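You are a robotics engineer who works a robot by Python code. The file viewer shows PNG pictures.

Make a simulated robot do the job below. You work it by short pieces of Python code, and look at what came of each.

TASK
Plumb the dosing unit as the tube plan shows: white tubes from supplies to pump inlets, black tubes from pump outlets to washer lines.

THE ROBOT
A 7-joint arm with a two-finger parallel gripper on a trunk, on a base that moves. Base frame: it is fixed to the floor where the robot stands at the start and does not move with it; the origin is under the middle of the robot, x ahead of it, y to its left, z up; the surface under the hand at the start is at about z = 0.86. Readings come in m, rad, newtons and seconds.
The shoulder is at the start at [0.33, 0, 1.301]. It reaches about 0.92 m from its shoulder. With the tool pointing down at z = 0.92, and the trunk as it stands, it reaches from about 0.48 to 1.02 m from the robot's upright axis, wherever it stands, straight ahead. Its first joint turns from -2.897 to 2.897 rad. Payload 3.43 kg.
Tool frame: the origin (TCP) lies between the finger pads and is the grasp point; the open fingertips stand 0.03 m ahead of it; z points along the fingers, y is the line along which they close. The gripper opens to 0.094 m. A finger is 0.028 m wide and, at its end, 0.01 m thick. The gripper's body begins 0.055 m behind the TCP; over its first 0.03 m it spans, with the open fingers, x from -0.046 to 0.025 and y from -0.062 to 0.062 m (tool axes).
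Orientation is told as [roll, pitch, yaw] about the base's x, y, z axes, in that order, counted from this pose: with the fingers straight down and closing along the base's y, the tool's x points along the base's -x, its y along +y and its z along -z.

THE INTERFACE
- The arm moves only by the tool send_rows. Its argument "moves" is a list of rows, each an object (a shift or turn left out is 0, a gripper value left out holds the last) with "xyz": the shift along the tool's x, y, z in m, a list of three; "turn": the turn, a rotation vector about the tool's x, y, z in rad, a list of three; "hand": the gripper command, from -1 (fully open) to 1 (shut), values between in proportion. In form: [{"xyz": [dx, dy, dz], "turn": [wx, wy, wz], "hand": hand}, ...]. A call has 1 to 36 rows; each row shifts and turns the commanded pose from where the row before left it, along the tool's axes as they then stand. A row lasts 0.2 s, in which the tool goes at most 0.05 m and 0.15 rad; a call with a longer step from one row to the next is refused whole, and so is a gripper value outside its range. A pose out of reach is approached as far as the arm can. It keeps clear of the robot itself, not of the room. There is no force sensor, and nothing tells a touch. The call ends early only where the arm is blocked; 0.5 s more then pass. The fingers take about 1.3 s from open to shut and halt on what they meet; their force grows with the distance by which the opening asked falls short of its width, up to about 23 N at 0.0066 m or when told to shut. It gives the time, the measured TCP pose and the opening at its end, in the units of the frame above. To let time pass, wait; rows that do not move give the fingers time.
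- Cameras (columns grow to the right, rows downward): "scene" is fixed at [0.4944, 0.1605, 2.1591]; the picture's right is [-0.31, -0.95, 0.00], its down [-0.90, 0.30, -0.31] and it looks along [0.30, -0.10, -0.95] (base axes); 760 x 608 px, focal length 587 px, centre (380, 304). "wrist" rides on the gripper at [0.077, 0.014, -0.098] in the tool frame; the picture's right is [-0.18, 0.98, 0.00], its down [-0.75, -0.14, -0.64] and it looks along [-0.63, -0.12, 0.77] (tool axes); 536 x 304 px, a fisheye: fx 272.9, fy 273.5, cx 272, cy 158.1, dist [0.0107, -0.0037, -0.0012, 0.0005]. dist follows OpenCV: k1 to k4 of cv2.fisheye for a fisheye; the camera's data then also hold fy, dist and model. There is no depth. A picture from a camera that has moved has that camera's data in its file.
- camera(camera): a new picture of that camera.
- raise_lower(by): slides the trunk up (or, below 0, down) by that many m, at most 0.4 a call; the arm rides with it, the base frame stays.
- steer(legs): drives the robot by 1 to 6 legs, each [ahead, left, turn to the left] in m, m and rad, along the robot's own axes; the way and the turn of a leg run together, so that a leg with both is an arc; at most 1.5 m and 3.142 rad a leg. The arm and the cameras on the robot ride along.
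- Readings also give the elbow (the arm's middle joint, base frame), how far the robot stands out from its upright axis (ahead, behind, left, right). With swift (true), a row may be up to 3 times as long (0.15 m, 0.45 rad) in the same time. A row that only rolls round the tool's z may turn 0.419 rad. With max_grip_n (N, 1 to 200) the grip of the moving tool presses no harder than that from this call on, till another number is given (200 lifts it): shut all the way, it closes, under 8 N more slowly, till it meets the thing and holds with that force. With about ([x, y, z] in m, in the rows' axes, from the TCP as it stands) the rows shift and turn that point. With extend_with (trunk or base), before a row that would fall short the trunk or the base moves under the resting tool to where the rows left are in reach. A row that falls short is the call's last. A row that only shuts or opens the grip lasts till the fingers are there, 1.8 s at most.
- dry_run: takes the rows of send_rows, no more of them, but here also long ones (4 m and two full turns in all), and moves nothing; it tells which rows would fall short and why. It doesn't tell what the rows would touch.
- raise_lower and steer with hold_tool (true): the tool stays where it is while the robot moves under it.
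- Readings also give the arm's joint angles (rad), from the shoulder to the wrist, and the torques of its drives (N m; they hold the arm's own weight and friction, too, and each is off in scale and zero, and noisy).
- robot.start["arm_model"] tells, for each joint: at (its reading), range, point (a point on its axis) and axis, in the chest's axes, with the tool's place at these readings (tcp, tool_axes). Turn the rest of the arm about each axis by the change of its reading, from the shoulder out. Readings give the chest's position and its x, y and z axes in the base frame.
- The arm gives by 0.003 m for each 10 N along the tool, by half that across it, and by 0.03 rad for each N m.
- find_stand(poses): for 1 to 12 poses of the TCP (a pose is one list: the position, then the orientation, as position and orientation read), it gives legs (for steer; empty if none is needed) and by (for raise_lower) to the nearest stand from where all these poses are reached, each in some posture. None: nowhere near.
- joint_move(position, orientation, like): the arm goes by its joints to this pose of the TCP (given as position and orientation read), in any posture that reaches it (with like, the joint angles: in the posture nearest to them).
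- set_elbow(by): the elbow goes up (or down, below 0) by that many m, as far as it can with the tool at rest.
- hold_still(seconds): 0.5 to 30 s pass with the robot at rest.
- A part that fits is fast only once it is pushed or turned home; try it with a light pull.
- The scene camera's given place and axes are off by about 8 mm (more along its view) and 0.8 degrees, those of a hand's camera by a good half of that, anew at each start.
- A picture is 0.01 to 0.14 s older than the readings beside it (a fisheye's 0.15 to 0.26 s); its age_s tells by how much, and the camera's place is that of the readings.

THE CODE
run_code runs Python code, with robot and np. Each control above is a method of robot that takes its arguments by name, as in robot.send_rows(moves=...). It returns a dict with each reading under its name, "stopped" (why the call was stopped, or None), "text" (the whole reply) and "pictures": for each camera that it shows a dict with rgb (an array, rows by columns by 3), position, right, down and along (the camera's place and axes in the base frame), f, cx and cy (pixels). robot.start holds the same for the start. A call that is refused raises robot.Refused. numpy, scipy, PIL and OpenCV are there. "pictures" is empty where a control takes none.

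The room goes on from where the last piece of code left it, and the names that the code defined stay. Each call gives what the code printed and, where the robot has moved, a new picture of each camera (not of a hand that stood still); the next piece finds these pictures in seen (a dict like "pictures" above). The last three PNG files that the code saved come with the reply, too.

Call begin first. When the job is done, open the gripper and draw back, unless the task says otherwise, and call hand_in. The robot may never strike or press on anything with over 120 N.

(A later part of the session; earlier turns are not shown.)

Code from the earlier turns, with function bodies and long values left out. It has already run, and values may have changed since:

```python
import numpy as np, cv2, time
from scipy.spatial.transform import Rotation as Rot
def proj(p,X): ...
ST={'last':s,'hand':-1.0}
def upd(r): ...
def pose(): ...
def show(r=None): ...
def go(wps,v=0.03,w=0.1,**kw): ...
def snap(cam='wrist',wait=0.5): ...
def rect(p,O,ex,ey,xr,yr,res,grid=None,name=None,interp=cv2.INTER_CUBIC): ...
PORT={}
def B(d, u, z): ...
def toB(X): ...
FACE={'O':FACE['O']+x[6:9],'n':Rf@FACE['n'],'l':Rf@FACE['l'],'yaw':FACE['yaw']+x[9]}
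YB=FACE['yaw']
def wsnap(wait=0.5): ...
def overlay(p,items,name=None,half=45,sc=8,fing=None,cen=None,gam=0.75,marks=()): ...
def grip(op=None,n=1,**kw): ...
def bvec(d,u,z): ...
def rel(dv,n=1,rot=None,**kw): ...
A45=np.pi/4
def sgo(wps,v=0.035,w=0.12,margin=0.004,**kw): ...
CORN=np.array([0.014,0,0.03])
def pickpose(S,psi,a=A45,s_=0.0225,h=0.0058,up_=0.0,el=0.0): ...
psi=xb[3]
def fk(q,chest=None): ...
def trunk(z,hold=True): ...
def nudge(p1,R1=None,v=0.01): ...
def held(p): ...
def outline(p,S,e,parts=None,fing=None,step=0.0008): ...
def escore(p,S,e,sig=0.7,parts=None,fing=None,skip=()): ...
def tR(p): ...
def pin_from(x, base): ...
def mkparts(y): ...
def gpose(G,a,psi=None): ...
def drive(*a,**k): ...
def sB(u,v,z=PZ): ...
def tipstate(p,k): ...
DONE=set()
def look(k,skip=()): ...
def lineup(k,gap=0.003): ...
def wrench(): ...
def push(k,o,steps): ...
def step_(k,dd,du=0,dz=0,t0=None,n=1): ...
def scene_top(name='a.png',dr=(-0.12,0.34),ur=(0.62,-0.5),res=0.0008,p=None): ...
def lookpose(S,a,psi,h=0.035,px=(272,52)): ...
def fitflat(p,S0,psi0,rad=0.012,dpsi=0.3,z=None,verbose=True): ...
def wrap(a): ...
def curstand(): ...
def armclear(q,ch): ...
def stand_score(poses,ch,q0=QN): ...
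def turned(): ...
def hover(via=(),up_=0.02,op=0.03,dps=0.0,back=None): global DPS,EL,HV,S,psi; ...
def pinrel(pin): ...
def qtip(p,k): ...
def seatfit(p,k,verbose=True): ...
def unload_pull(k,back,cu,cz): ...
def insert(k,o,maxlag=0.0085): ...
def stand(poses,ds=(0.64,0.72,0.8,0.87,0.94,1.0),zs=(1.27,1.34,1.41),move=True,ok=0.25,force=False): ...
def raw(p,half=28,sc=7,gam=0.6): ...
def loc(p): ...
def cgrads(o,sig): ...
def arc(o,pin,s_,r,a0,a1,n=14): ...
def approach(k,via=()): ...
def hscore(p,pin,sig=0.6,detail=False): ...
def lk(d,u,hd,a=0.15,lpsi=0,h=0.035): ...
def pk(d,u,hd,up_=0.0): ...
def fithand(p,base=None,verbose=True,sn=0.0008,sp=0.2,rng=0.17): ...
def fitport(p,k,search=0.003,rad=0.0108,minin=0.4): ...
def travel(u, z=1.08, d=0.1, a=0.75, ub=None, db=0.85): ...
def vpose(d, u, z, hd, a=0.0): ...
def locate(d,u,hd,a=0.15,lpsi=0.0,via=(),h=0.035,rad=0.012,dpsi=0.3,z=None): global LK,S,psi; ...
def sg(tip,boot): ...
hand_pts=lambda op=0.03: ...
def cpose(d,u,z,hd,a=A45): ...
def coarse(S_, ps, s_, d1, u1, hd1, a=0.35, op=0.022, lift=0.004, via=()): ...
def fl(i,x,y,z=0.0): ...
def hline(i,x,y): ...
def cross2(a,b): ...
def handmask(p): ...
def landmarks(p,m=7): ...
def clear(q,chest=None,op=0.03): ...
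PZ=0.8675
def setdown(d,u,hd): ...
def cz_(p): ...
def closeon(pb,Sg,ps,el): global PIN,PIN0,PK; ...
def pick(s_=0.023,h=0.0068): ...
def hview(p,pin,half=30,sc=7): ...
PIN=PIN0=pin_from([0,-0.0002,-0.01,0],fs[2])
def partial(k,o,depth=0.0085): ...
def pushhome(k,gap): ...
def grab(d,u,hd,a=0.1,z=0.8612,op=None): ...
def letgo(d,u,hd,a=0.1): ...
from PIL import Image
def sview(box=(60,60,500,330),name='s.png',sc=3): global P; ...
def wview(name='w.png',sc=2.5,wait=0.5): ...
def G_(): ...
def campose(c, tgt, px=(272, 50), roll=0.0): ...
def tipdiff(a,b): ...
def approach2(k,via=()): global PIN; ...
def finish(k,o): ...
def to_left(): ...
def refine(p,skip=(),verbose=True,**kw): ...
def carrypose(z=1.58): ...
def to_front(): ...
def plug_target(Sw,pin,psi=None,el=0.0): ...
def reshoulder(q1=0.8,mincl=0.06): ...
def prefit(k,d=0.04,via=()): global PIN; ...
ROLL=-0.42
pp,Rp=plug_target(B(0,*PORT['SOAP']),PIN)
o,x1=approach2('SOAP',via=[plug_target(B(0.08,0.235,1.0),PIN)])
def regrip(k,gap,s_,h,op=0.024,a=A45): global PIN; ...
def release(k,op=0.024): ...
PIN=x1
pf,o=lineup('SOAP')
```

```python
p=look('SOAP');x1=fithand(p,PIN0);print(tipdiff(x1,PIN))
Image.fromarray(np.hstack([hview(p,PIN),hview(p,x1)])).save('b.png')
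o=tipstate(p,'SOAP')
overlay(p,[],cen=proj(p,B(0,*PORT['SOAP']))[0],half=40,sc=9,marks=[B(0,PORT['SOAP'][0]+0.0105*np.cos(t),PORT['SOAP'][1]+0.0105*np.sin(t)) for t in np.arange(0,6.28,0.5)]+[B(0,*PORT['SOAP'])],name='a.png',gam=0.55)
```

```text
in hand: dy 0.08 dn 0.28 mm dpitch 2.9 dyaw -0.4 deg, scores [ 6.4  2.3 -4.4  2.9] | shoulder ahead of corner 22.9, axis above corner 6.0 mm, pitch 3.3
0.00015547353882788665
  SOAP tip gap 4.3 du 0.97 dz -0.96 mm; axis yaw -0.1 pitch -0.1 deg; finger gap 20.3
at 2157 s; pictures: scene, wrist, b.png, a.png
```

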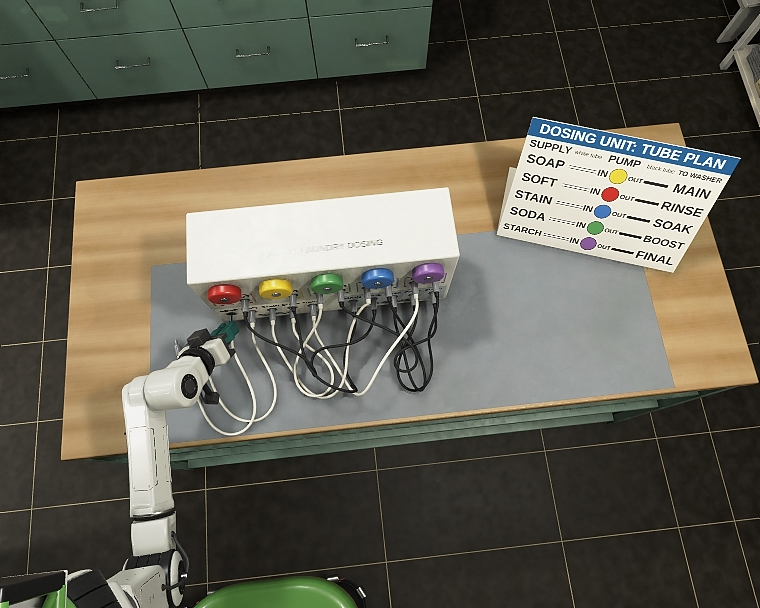

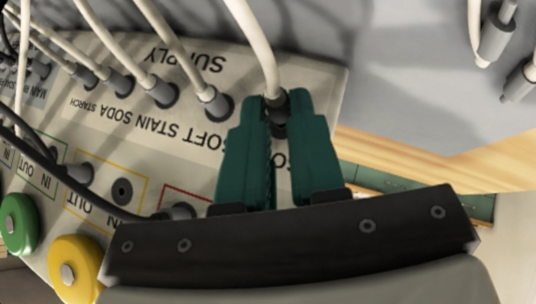

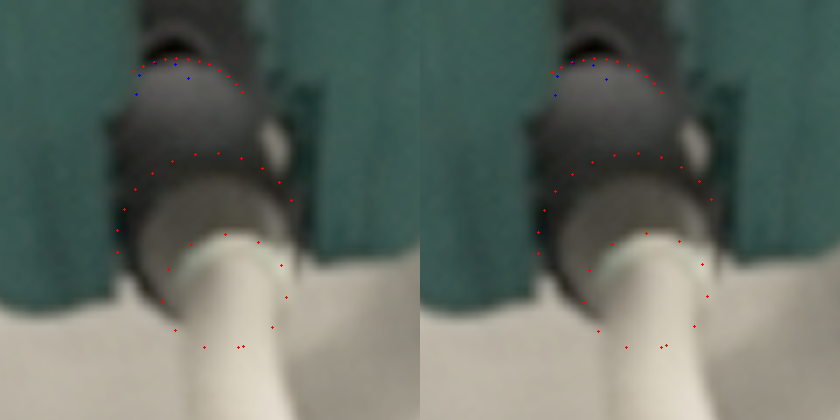

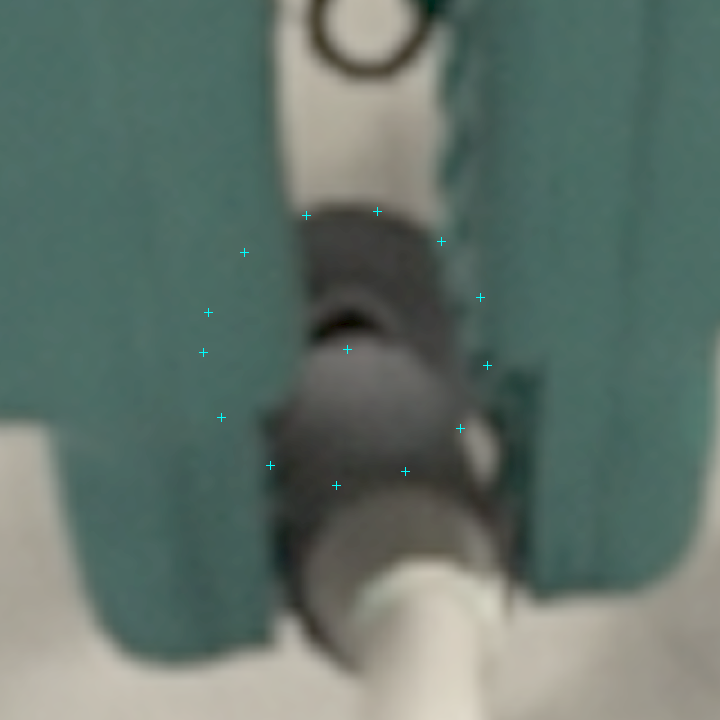

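```python
def fine(k,gap=0.003,bias=(0,0.0002),tol=0.0004):
    p=look(k);o=tipstate(p,k)
    for it in range(8):
        e=o[1:]-np.array(bias)
        if np.linalg.norm(e)<tol and abs(o[0]-gap)<0.0012: break
        rel(0.75*bvec(gap-o[0],-e[0],-e[1]));p=look(k);o=tipstate(p,k)
    return o
o=fine('SOAP',gap=0.002)
print(finish('SOAP',o));show()
```

```text
SOAP tip gap 4.3 du 0.93 dz -0.96 mm; axis yaw -0.1 pitch -0.1 deg; finger gap 20.3
  SOAP tip gap 2.9 du -0.39 dz 0.37 mm; axis yaw -0.1 pitch -0.1 deg; finger gap 18.9
  SOAP tip gap 1.6 du 0.58 dz -0.10 mm; axis yaw -0.1 pitch -0.1 deg; finger gap 17.6
  SOAP tip gap 1.7 du -0.48 dz -0.34 mm; axis yaw -0.1 pitch -0.1 deg; finger gap 17.7
  SOAP tip gap 1.9 du -0.34 dz 0.67 mm; axis yaw -0.1 pitch -0.1 deg; finger gap 17.9
  SOAP tip gap 2.7 du 0.77 dz 0.32 mm; axis yaw -0.1 pitch -0.1 deg; finger gap 18.7
  SOAP tip gap 2.5 du -0.32 dz -0.07 mm; axis yaw -0.2 pitch -0.1 deg; finger gap 18.5
  SOAP tip gap 1.9 du -0.37 dz -0.10 mm; axis yaw -0.1 pitch -0.1 deg; finger gap 17.9
  SOAP tip gap 2.5 du -0.33 dz 1.29 mm; axis yaw -0.1 pitch -0.1 deg; finger gap 18.5
SOAP cmd/real: 2.5/2.6(2N) 5.0/4.5(7N) 7.5/7.0(6N) 10.0/8.1(10N) 11.5/8.9(13N) 13.0/9.3(16N) 14.5/10.1(19N) 16.0/11.0(18N) 17.5/14.1(16N) 19.0/15.1(17N) 20.5/15.6(21N) | du 0.2 dz -0.1 finger gap 0.1 finger near face
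unloaded depth 15.6, pulled depth 15.6, pull 9 N
SOAP shoulder -0.7 mm from the face, yaw -0.1 pitch 0.3 score 3.63
True
t 2184.6 pos [0.8838, 0.4115, 0.9885] ori [-0.533, -0.651, 0.155] open 0.0237 stop None 
  q [1.0, -0.201, -1.068, 1.984, -0.517, -1.134, -0.147] elbow [0.4581, 0.612, 1.0449] tau [-1.53, 2.18, -1.4, 9.3, -1.04, 0.6, 0.11]
at 2185 s; pictures: scene, wrist, a.png
```

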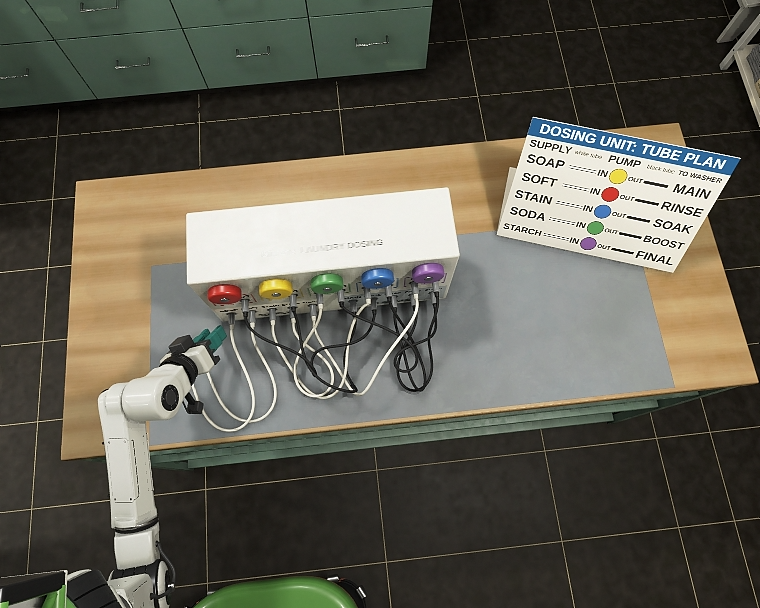

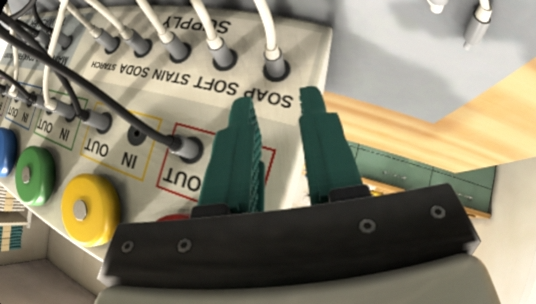

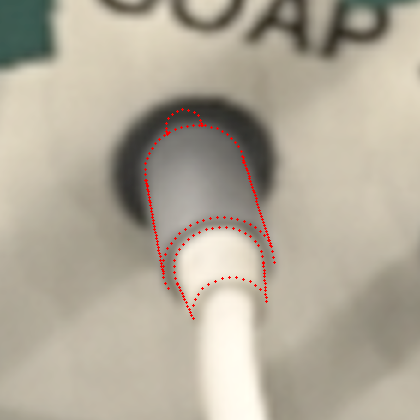

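```python
ROLL=0.0
sgo([gpose(B(0.09,0.29,1.02),0.7,YB),gpose(B(0.10,0.50,1.03),0.3,YB)],v=0.03)
drive(0.85,0.5)
sgo([gpose(B(0.14,0.50,1.05),0.1,YB-0.3)],v=0.03)
P=snap('scene',0.5)
scene_top('a.png',dr=(-0.08,0.3),ur=(0.5,0.0),res=0.0005,p=P)
W_=wview();show()
```

```text
check: {'table': (141, 'cam'), 'box': (48, 'fing'), 'pump': (46, 'fing'), 'plan': (666, 'fing'), 'wall': (810, 'arm')} err 0.0000 q [ 0.37  0.48 -1.25  2.06  0.24 -2.01  1.02]
base [ 0.1734  0.8089 -0.197 ] in B [0.8494 0.5027] rel yaw 0.003 chest [0.5242 0.5043 1.4093] out [0.781, 0.45, 0.329, 0.33] None
check: {'table': (198, 'elbow'), 'box': (202, 'body'), 'pump': (216, 'body'), 'plan': (793, 'elbow'), 'wall': (805, 'arm')} err 0.0002 q [ 1.13  0.8  -1.65  2.34  0.82 -2.01  1.34]
t 2194.2 pos [0.8737, 0.661, 1.0786] ori [0.002, -0.095, -0.501] open 0.0237 stop None 
  q [1.131, 0.796, -1.642, 2.34, 0.82, -2.014, 1.335] elbow [0.5915, 0.495, 1.1471] tau [-1.46, 11.59, 6.62, 6.08, -0.78, -0.13, 0.12]
at 2194 s; pictures: scene, wrist, a.png, w.png
```

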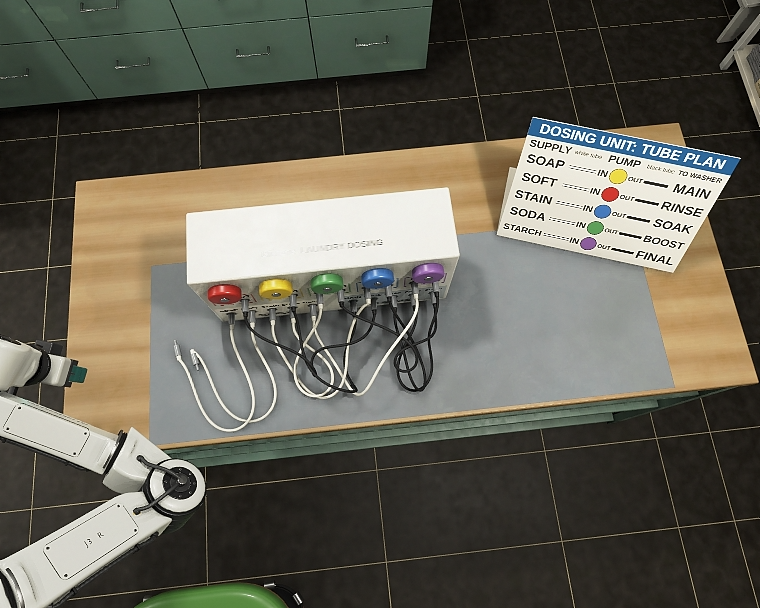

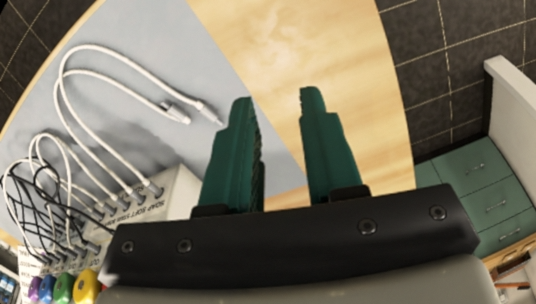

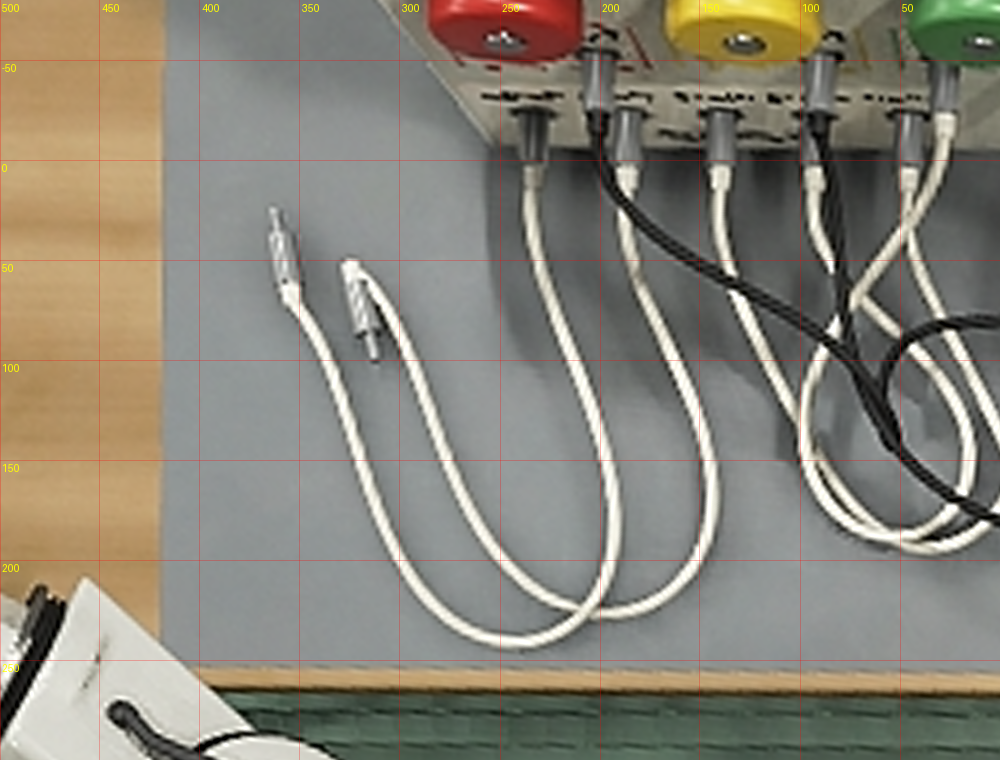

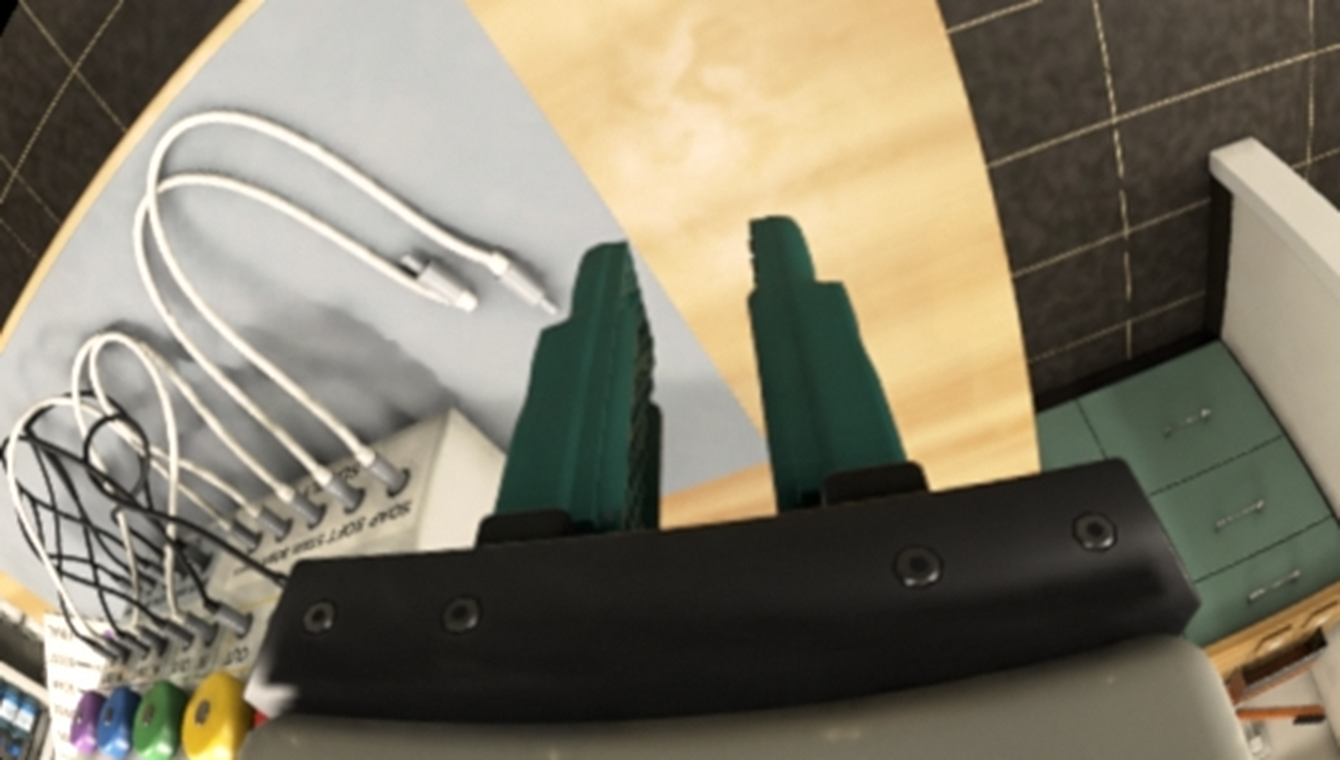

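```python
sgo([gpose(B(0.06,0.40,1.0),0.25,YB+0.1)],v=0.03)
drive(0.85,0.4)
upd(robot.set_elbow(by=-0.15))
WHITE=True
locate(0.036,0.36,12,a=0.2,lpsi=5)
hover(back=bvec(0,0,0.015),op=0.024);show()
```

```text
check: {'table': (185, 'fing'), 'box': (87, 'body'), 'pump': (105, 'body'), 'plan': (765, 'body'), 'wall': (824, 'arm')} err 0.0000 q [ 1.2   0.56 -1.39  2.03  0.53 -1.81  0.35]
base [ 0.1472  0.7099 -0.201 ] in B [0.8553 0.4005] rel yaw -0.001 chest [0.5232 0.3988 1.4101] out [0.828, 0.45, 0.323, 0.321] None
check: {'table': (85, 'fing'), 'box': (39, 'body'), 'pump': (61, 'body'), 'plan': (718, 'body'), 'wall': (909, 'arm')} err 0.0000 q [ 0.39  0.23 -0.52  1.7   0.11 -1.7   0.07]
plug at [ 45.3 363.5 867.5] heading rel 12.3 deg score 3.44
check: {'table': (51, 'cam'), 'box': (44, 'body'), 'pump': (61, 'body'), 'plan': (719, 'body'), 'wall': (882, 'arm')} err 0.0000 q [ 0.52 -0.17 -0.41  1.95  0.21 -1.05 -0.39]
joint fit: shift [ 0.2 -0.1  0.4] z 867.9 dpsi -0.1 el -0.0 lat 0.1 score 7.44
t 2204.9 pos [0.902, 0.5113, 0.9118] ori [0.0, -0.785, 0.019] open 0.0237 stop None 
  q [0.501, -0.168, -0.394, 1.944, 0.209, -1.049, -0.386] elbow [0.4617, 0.6744, 1.0409] tau [-1.66, 7.38, -0.41, 9.76, -0.52, 0.51, 0.15]
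at 2205 s; pictures: scene, wrist, a.png
```

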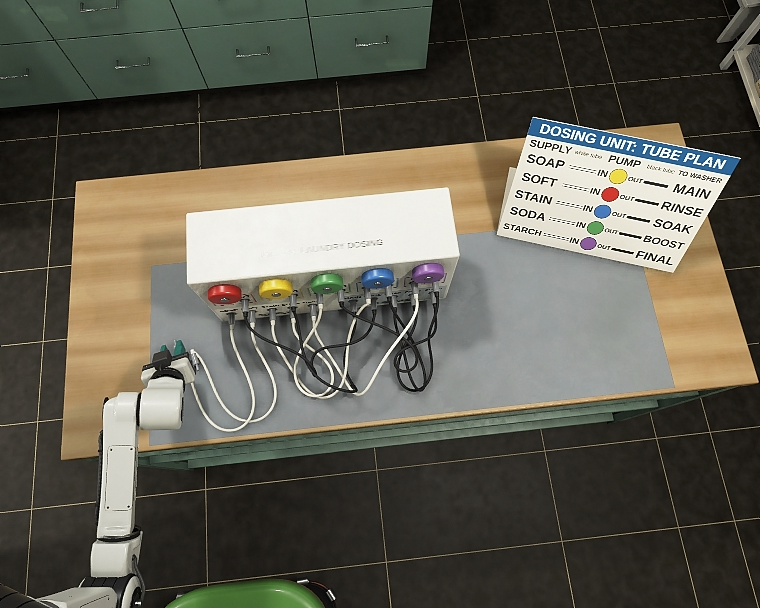

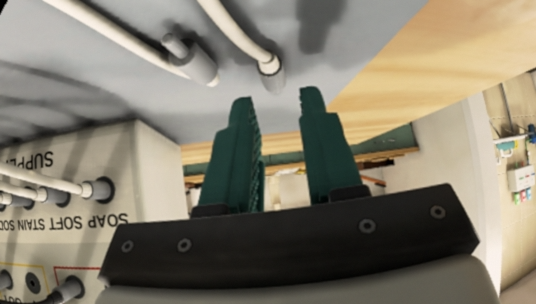

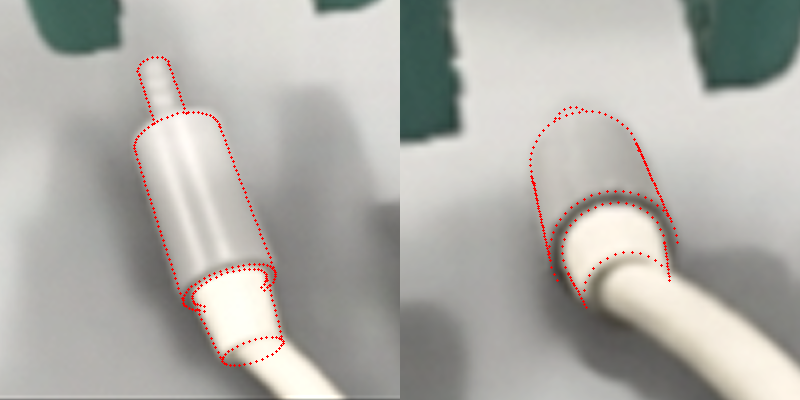

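```python
pick(h=0.0075)
Image.fromarray(hview(PK,PIN)).save('a.png')
g=G_()
sgo([gpose(B(g[0]+0.005,g[1],g[2]+0.04),A45,psi)],v=0.01)
sgo([gpose(B(0.09,0.34,1.0),0.78,YB+0.1),gpose(B(0.10,0.29,1.06),0.78,YB)],v=0.015,w=0.08)
drive(0.85,0.24,hold=False);print(G_())
o,x1=approach2('yI');show()
```

```text
corner err mm: along -0.1 side 0.2 up -0.2 tries 1
opening 0.0122 | shoulder ahead of corner 23.1, axis above corner 7.5 mm, pitch 0.0
in hand: dy 0.01 dn 0.22 mm dpitch 0.1 dyaw -0.1 deg, scores [ 1.9  6.6 -8.6  4.4] | shoulder ahead of corner 23.1, axis above corner 7.7 mm, pitch 0.1
check: {'table': (50, 'cam'), 'box': (89, 'fing'), 'pump': (102, 'body'), 'plan': (733, 'body'), 'wall': (882, 'arm')} err 0.0000 q [ 0.5  -0.19 -0.39  2.02  0.2  -1.11 -0.37]
check: {'table': (93, 'cam'), 'box': (78, 'fing'), 'pump': (61, 'fing'), 'plan': (690, 'body'), 'wall': (881, 'arm')} err 0.0000 q [ 0.54 -0.07 -0.36  2.39  0.11 -1.56 -0.14]
base [ 0.1236  0.5479 -0.2   ] in B [0.8462 0.237 ] rel yaw 0.000 chest [0.5178 0.2363 1.4113] out [0.774, 0.45, 0.317, 0.324] None
[0.0938 0.1261 1.0616]
check: {'table': (167, 'cam'), 'box': (43, 'fing'), 'pump': (28, 'fing'), 'plan': (522, 'body'), 'wall': (1066, 'arm')} err 0.0000 q [ 0.52 -0.07 -0.33  2.2   0.12 -1.36 -0.17]
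in hand: dy -0.01 dn 0.16 mm dpitch 1.3 dyaw 0.1 deg, scores [ 7.2  6.3 -8.6  4.4] | shoulder ahead of corner 23.3, axis above corner 7.8 mm, pitch 1.5
check: {'table': (159, 'cam'), 'box': (27, 'fing'), 'pump': (25, 'fing2'), 'plan': (515, 'body'), 'wall': (1072, 'arm')} err 0.0000 q [ 0.5  -0.04 -0.33  2.14  0.11 -1.33 -0.16]
  yI tip gap 9.4 du 2.50 dz -0.04 mm; axis yaw 0.0 pitch 0.3 deg; finger gap 26.7
  yI tip gap 2.8 du 0.33 dz 0.41 mm; axis yaw 0.0 pitch 0.3 deg; finger gap 20.2
  yI tip gap 2.8 du -0.69 dz -0.02 mm; axis yaw 0.0 pitch 0.3 deg; finger gap 20.1
  yI tip gap 3.4 du 0.51 dz -0.63 mm; axis yaw 0.0 pitch 0.3 deg; finger gap 20.7
  yI tip gap 2.3 du 0.47 dz -0.02 mm; axis yaw 0.0 pitch 0.3 deg; finger gap 19.6
  ports used 18 corr [-0.1 -0.7  0.2  0.6  0.3 -0.7]
in hand: dy 0.02 dn 0.27 mm dpitch 1.1 dyaw 0.2 deg, scores [ 5.7  3.7 -7.4  3.9] | shoulder ahead of corner 23.2, axis above corner 7.9 mm, pitch 1.2
tip diff 0.9
t 2222.8 pos [0.88, 0.2774, 1.0213] ori [-0.001, -0.79, -0.196] open 0.0122 stop None 
  q [0.497, -0.021, -0.333, 2.121, 0.117, -1.321, -0.152] elbow [0.475, 0.4749, 1.0368] tau [-1.45, 9.85, 0.18, 9.37, -0.54, 0.66, 0.11]
at 2223 s; pictures: scene, wrist, a.png, b.png
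```

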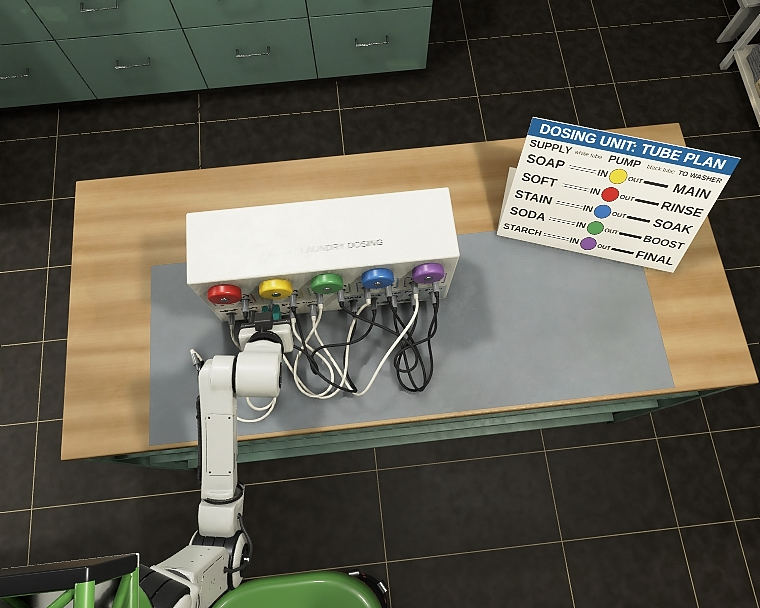

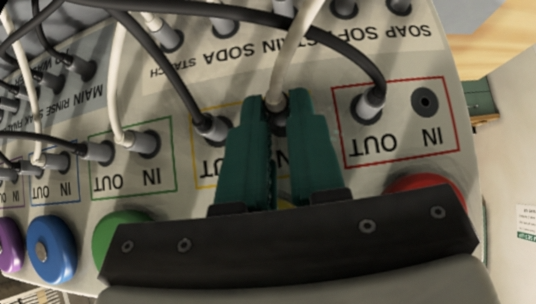

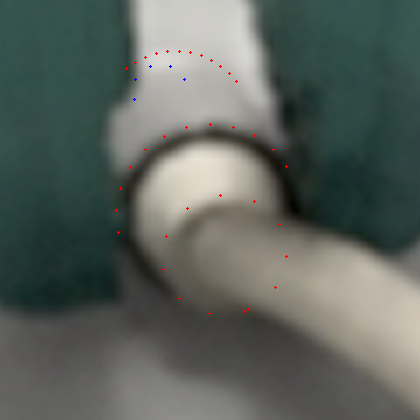

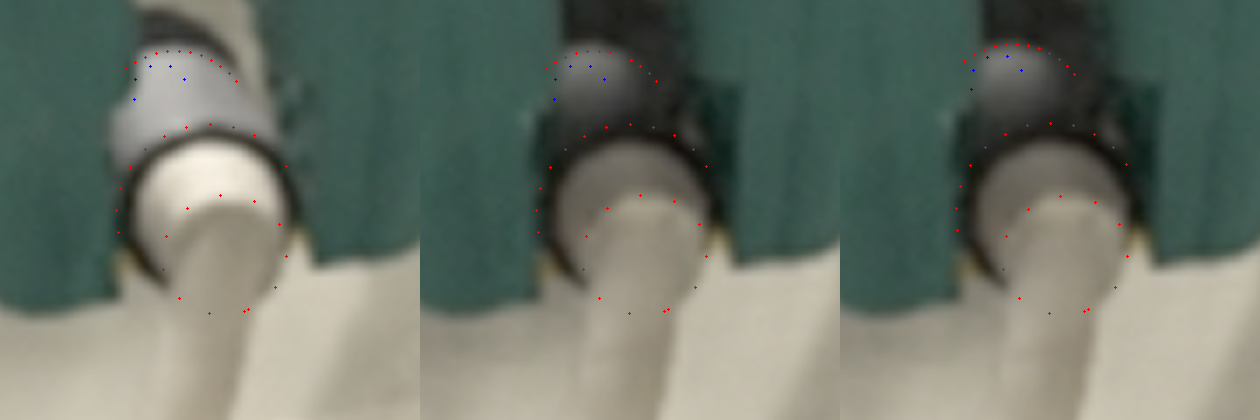

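```python
PIN=x1;o=fine('yI',gap=0.0025,tol=0.0005)
print(finish('yI',o));show()
```

```text
yI tip gap 2.3 du 0.53 dz 0.93 mm; axis yaw 0.2 pitch 1.4 deg; finger gap 19.6
  yI tip gap 3.1 du -0.37 dz 0.25 mm; axis yaw 0.2 pitch 1.4 deg; finger gap 20.4
yI cmd/real: 2.5/1.1(4N) 5.0/4.0(5N) 7.5/6.9(6N) 10.0/7.8(10N) 11.5/8.3(12N) 13.0/8.9(14N) 14.5/9.5(18N) 16.0/12.5(15N) 17.5/13.8(16N) 19.0/13.8(18N) 20.5/14.1(22N) | du 0.1 dz 0.5 finger gap 3.0 bottomed
unloaded depth 14.1, pulled depth 14.0, pull 4 N
yI shoulder 0.0 mm from the face, yaw 0.1 pitch 0.2 score 3.71
True
t 2242.0 pos [0.8531, 0.2808, 1.0713] ori [0.003, -0.788, -0.204] open 0.0245 stop None 
  q [0.496, -0.021, -0.314, 2.292, 0.122, -1.494, -0.14] elbow [0.4768, 0.4723, 1.038] tau [-1.47, 9.6, 0.19, 8.53, -0.46, 0.62, 0.11]
at 2242 s; pictures: scene, wrist, a.png
```

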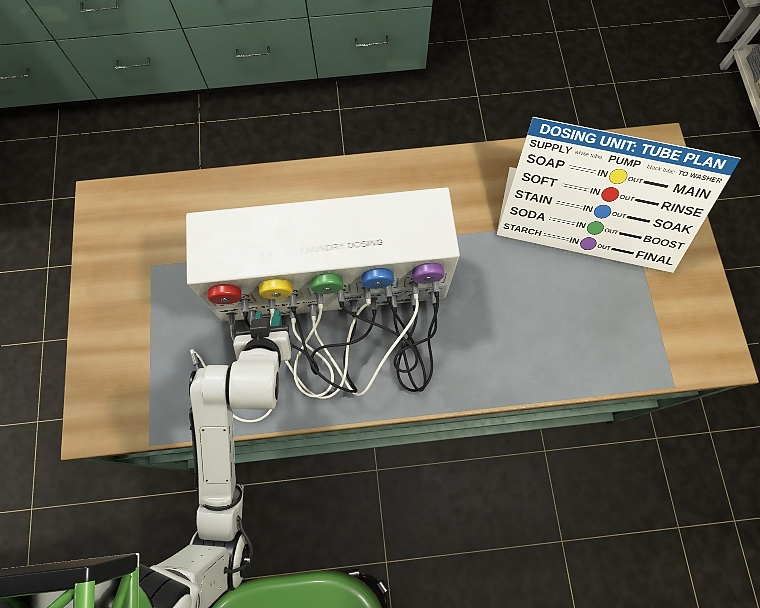

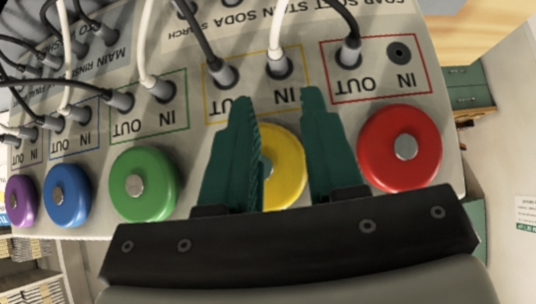

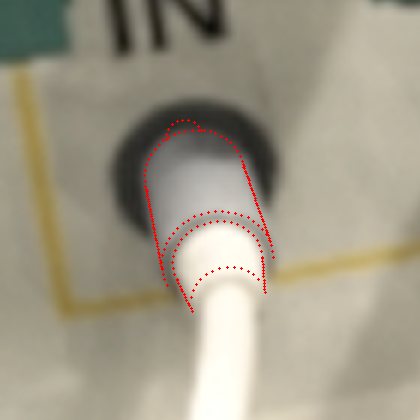

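```python
sgo([gpose(B(0.10,0.125,1.08),0.75,YB)],v=0.02)
drive(0.85,0.48,hold=False);print(G_())
sgo([gpose(B(0.10,0.37,1.0),0.3,YB)],v=0.03)
grip(0.03)
locate(0.09,0.32,-168,a=0.15,lpsi=0,rad=0.02)
rect(LK,B(0,0,PZ),FACE['l'],-FACE['n'],(0.40,0.24),(0.02,0.16),0.0002,grid=0.01,name='b.png');show()
```

```text
check: {'table': (207, 'fore'), 'box': (63, 'fing'), 'pump': (37, 'fing'), 'plan': (533, 'body'), 'wall': (1075, 'arm')} err 0.0000 q [ 0.49 -0.01 -0.32  2.43  0.12 -1.67 -0.12]
base [ 0.1645  0.7833 -0.195 ] in B [0.853  0.4758] rel yaw 0.005 chest [0.5213 0.4761 1.4096] out [0.768, 0.45, 0.335, 0.346] None
[0.1038 0.3645 1.0788]
check: {'table': (183, 'fore'), 'box': (101, 'body'), 'pump': (97, 'body'), 'plan': (749, 'body'), 'wall': (842, 'arm')} err 0.0000 q [ 0.44  0.15 -0.36  2.11  0.08 -1.95 -0.04]
check: {'table': (85, 'fing'), 'box': (46, 'motor'), 'pump': (39, 'body'), 'plan': (690, 'body'), 'wall': (861, 'arm')} err 0.0000 q [ 0.47  0.24 -0.32  1.68  0.1  -1.76 -0.13]
plug at [ 93.3 318.1 867.5] heading rel -165.0 deg score 3.49
t 2249.2 pos [0.9067, 0.4746, 0.9266] ori [-0.001, -0.149, -0.202] open 0.0301 stop None 
  q [0.466, 0.241, -0.314, 1.677, 0.096, -1.758, -0.127] elbow [0.5952, 0.6502, 1.0591] tau [-1.54, 14.47, 0.78, 9.13, -0.73, -0.01, 0.12]
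at 2249 s; pictures: scene, wrist, a.png, b.png
```

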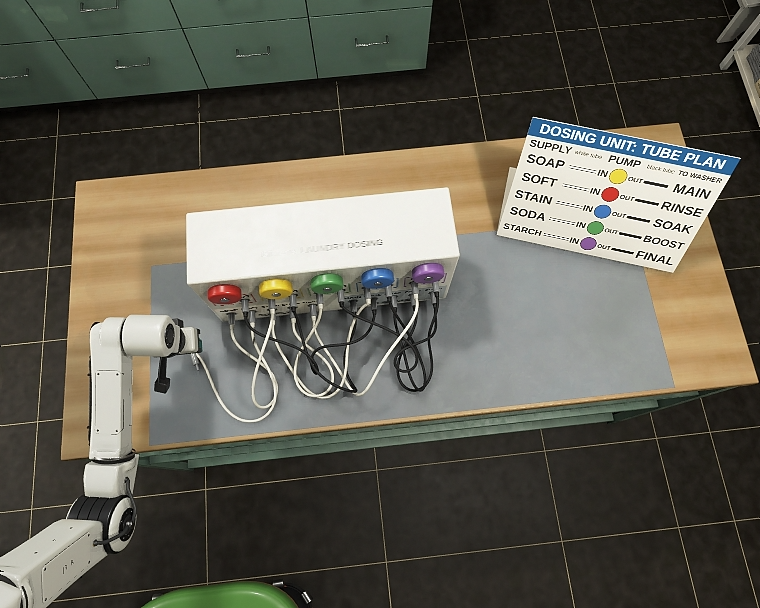

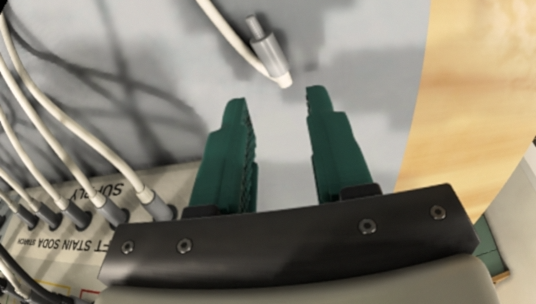

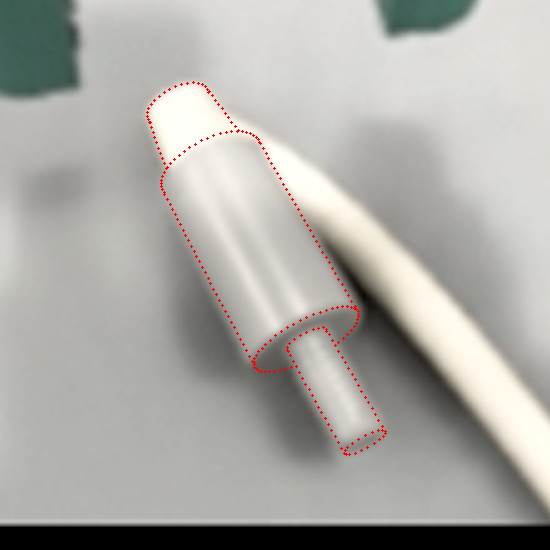

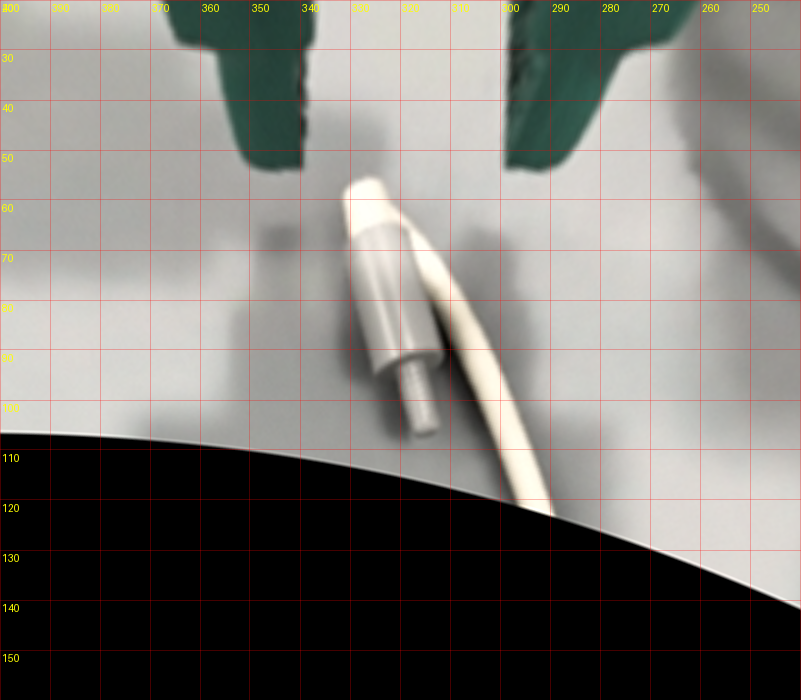

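```python
P=snap('scene',0)
sgo([vpose(0.135,0.30,0.92,15,0.1)],v=0.02)
W_=wsnap()
rect(W_,B(0,0,0.864),FACE['l'],-FACE['n'],(0.36,0.20),(0.06,0.22),0.0002,grid=0.01,name='b.png');show()
```

```text
check: {'table': (91, 'fing'), 'box': (55, 'motor'), 'pump': (46, 'body'), 'plan': (689, 'body'), 'wall': (871, 'arm')} err 0.0000 q [ 0.57  0.14 -0.29  1.9   0.1  -1.94 -0.5 ]
t 2251.0 pos [0.8289, 0.4679, 0.9503] ori [0.002, -0.102, 0.063] open 0.0301 stop None 
  q [0.562, 0.134, -0.279, 1.897, 0.098, -1.939, -0.504] elbow [0.5602, 0.6679, 1.0486] tau [-1.63, 13.02, 0.52, 8.49, -0.64, -0.1, 0.17]
at 2251 s; pictures: scene, wrist, b.png
```

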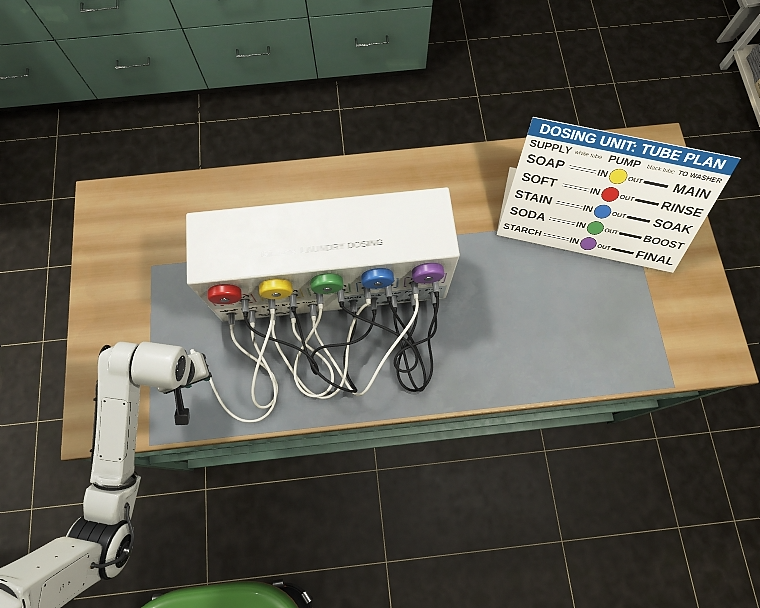

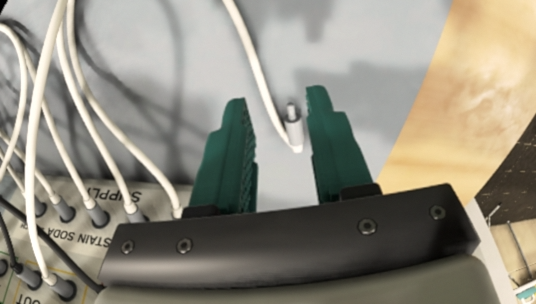

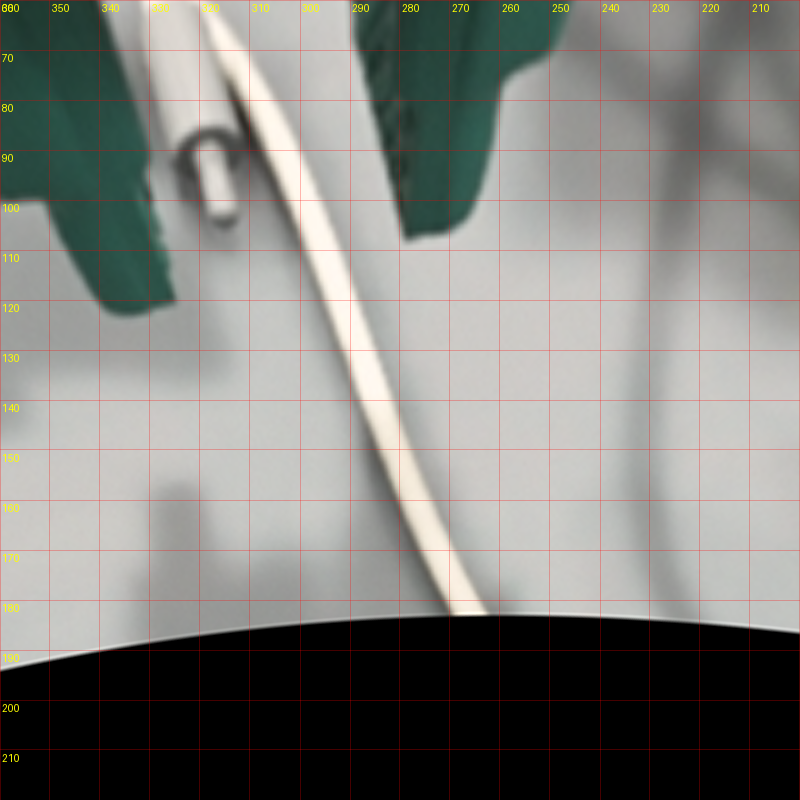

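```python
grip(0.02)
sgo([vpose(0.127,0.289,0.885,20,0.05),vpose(0.127,0.289,0.8610,20,0.05)],v=0.012)
grip(0.002,n=3);print(ST['last']['opening'])
sgo([vpose(0.125,0.295,0.90,20,0.05),vpose(0.10,0.33,0.945,20,0.2)],v=0.01)
upd(robot.hold_still(seconds=2))
sview((100,270,340,450),sc=5);wview();show()
```

```text
check: {'table': (51, 'fing'), 'box': (83, 'motor'), 'pump': (65, 'body'), 'plan': (681, 'body'), 'wall': (874, 'arm')} err 0.0000 q [ 0.57  0.16 -0.29  1.68  0.08 -1.79 -0.61]
0.0049
check: {'table': (69, 'fing'), 'box': (72, 'body'), 'pump': (60, 'body'), 'plan': (684, 'body'), 'wall': (871, 'arm')} err 0.0000 q [ 0.51  0.17 -0.29  1.94  0.17 -1.93 -0.5 ]
t 2261.2 pos [0.8671, 0.4895, 0.9769] ori [0.002, -0.197, 0.156] open 0.0049 stop None 
  q [0.506, 0.166, -0.283, 1.943, 0.164, -1.932, -0.506] elbow [0.5696, 0.6639, 1.0501] tau [-1.56, 13.28, 0.6, 8.67, -0.56, 0.02, 0.12]
at 2261 s; pictures: scene, wrist, s.png, w.png
```

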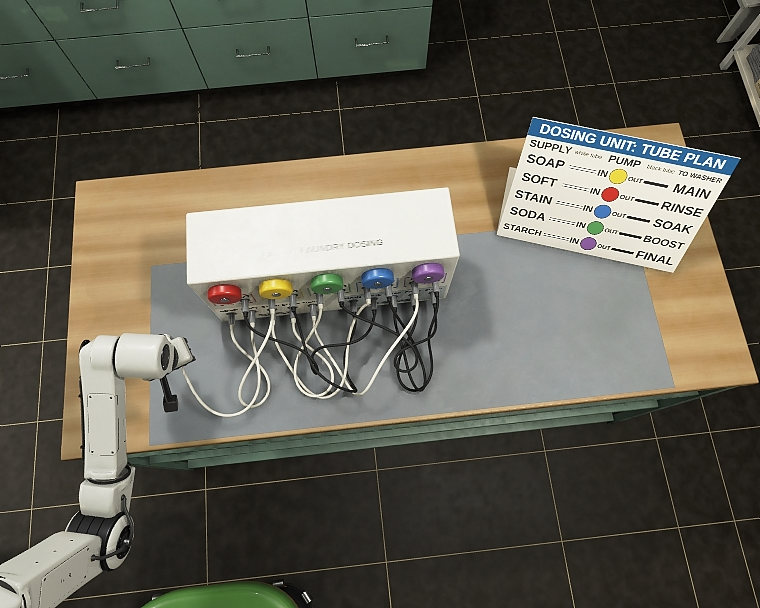

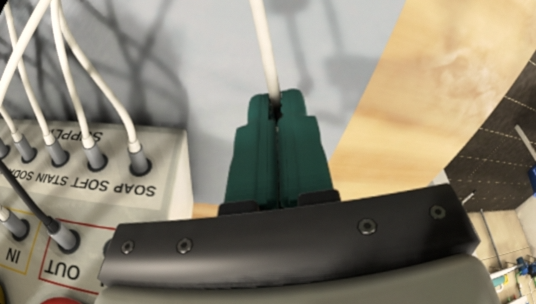

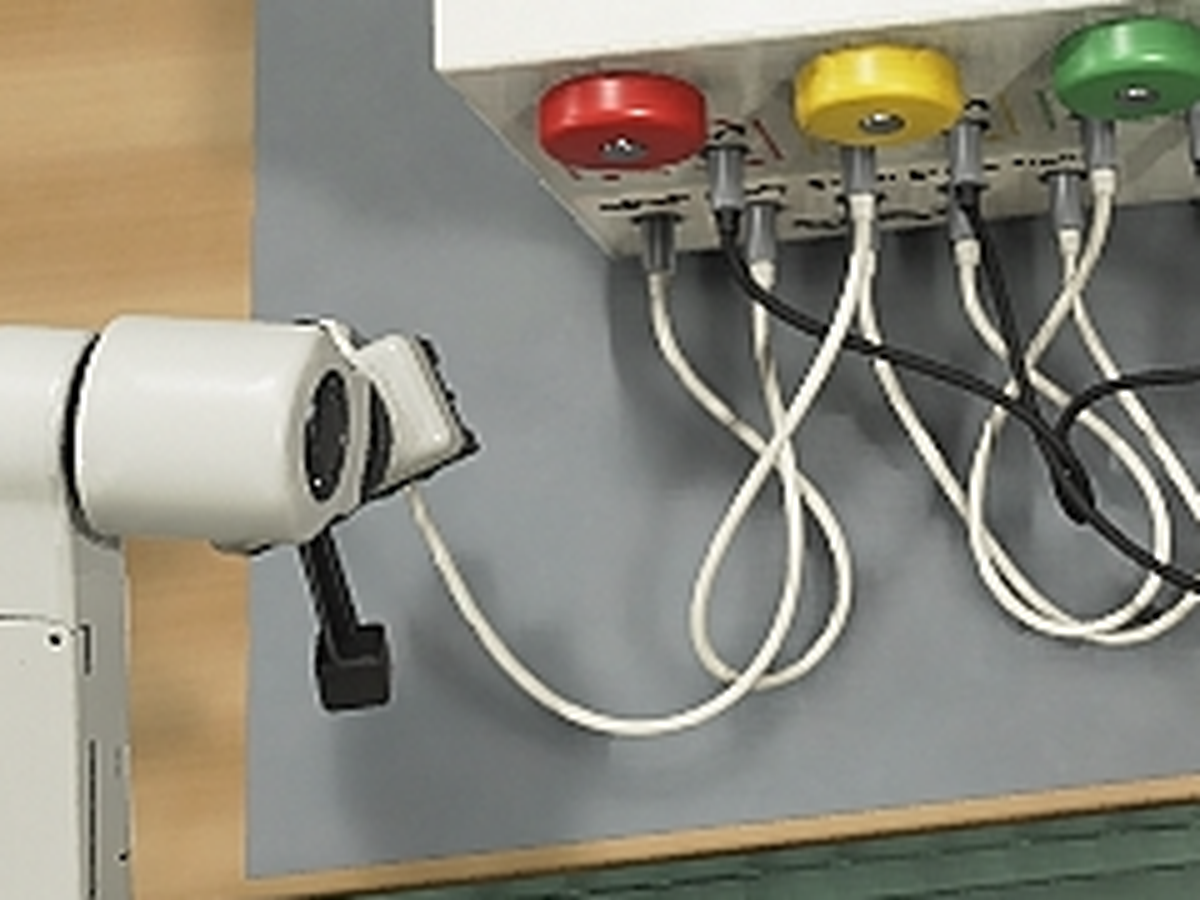

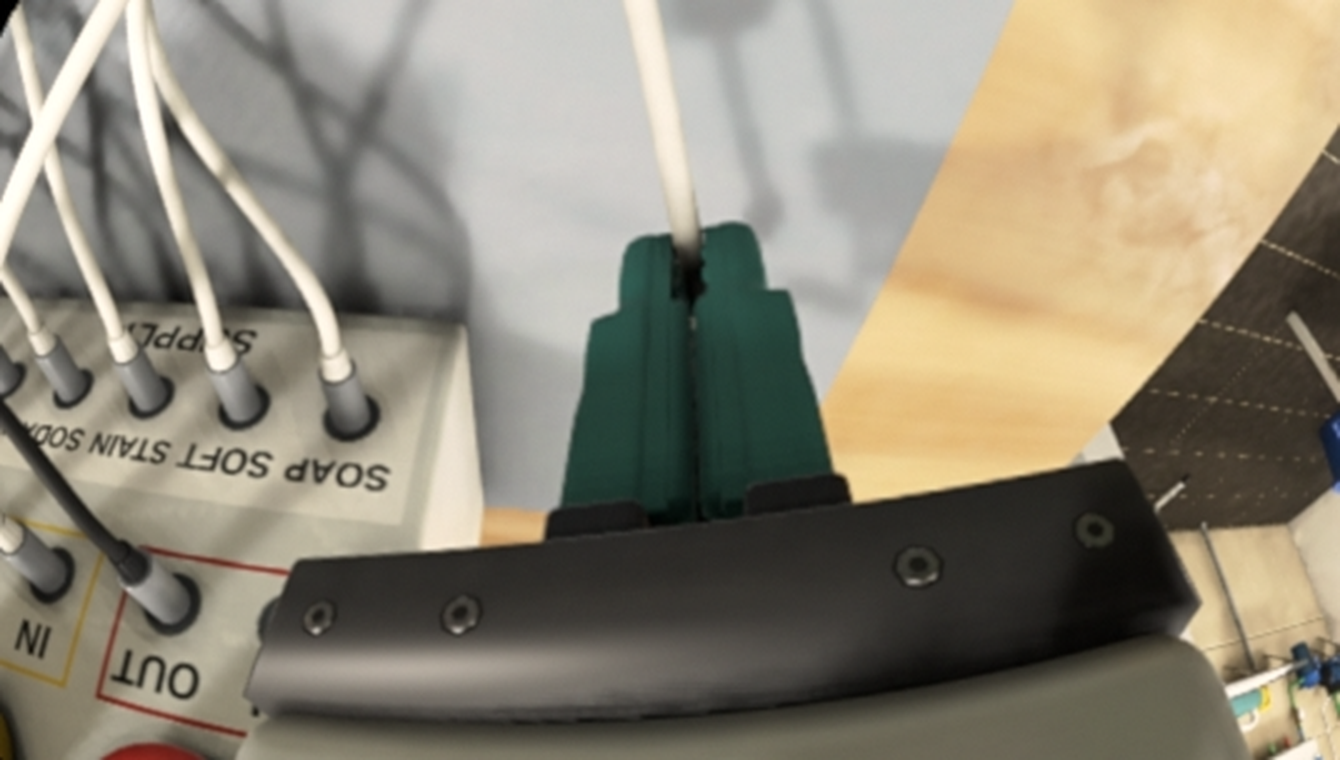

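```python
sgo([vpose(0.09,0.34,0.925,20,0.15),vpose(0.12,0.34,0.905,20,0.1),vpose(0.155,0.335,0.875,20,0.05),vpose(0.165,0.335,0.862,20,0.05)],v=0.008)
grip(0.012);grip(0.024)
sgo([vpose(0.165,0.335,0.93,20,0.05)],v=0.012)
sgo([vpose(0.10,0.36,0.96,10,0.15)],v=0.02)
upd(robot.hold_still(seconds=1))
W_=wview();rect(W_,B(0,0,PZ),FACE['l'],-FACE['n'],(0.46,0.26),(-0.02,0.18),0.00025,grid=0.01,name='b.png');show()
```

```text
check: {'table': (52, 'fing'), 'box': (62, 'body'), 'pump': (60, 'body'), 'plan': (717, 'body'), 'wall': (844, 'arm')} err 0.0000 q [ 0.52  0.01 -0.29  1.85  0.03 -1.82 -0.56]
check: {'table': (75, 'fing'), 'box': (123, 'body'), 'pump': (108, 'body'), 'plan': (736, 'body'), 'wall': (846, 'arm')} err 0.0076 q [ 0.52  0.06 -0.31  2.01  0.05 -2.01 -0.54]
check: {'table': (129, 'fing'), 'box': (86, 'body'), 'pump': (83, 'body'), 'plan': (738, 'body'), 'wall': (950, 'arm')} err 0.0000 q [ 1.43  0.65 -1.69  2.08  0.64 -1.76  0.36]
t 2275.3 pos [0.8748, 0.5199, 0.9903] ori [0.0, -0.15, -0.02] open 0.0239 stop None 
  q [1.429, 0.654, -1.689, 2.072, 0.639, -1.754, 0.356] elbow [0.5132, 0.4938, 1.1131] tau [-1.52, 10.81, 6.22, 7.47, -0.79, 0.0, 0.11]
at 2275 s; pictures: scene, wrist, w.png, b.png
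```

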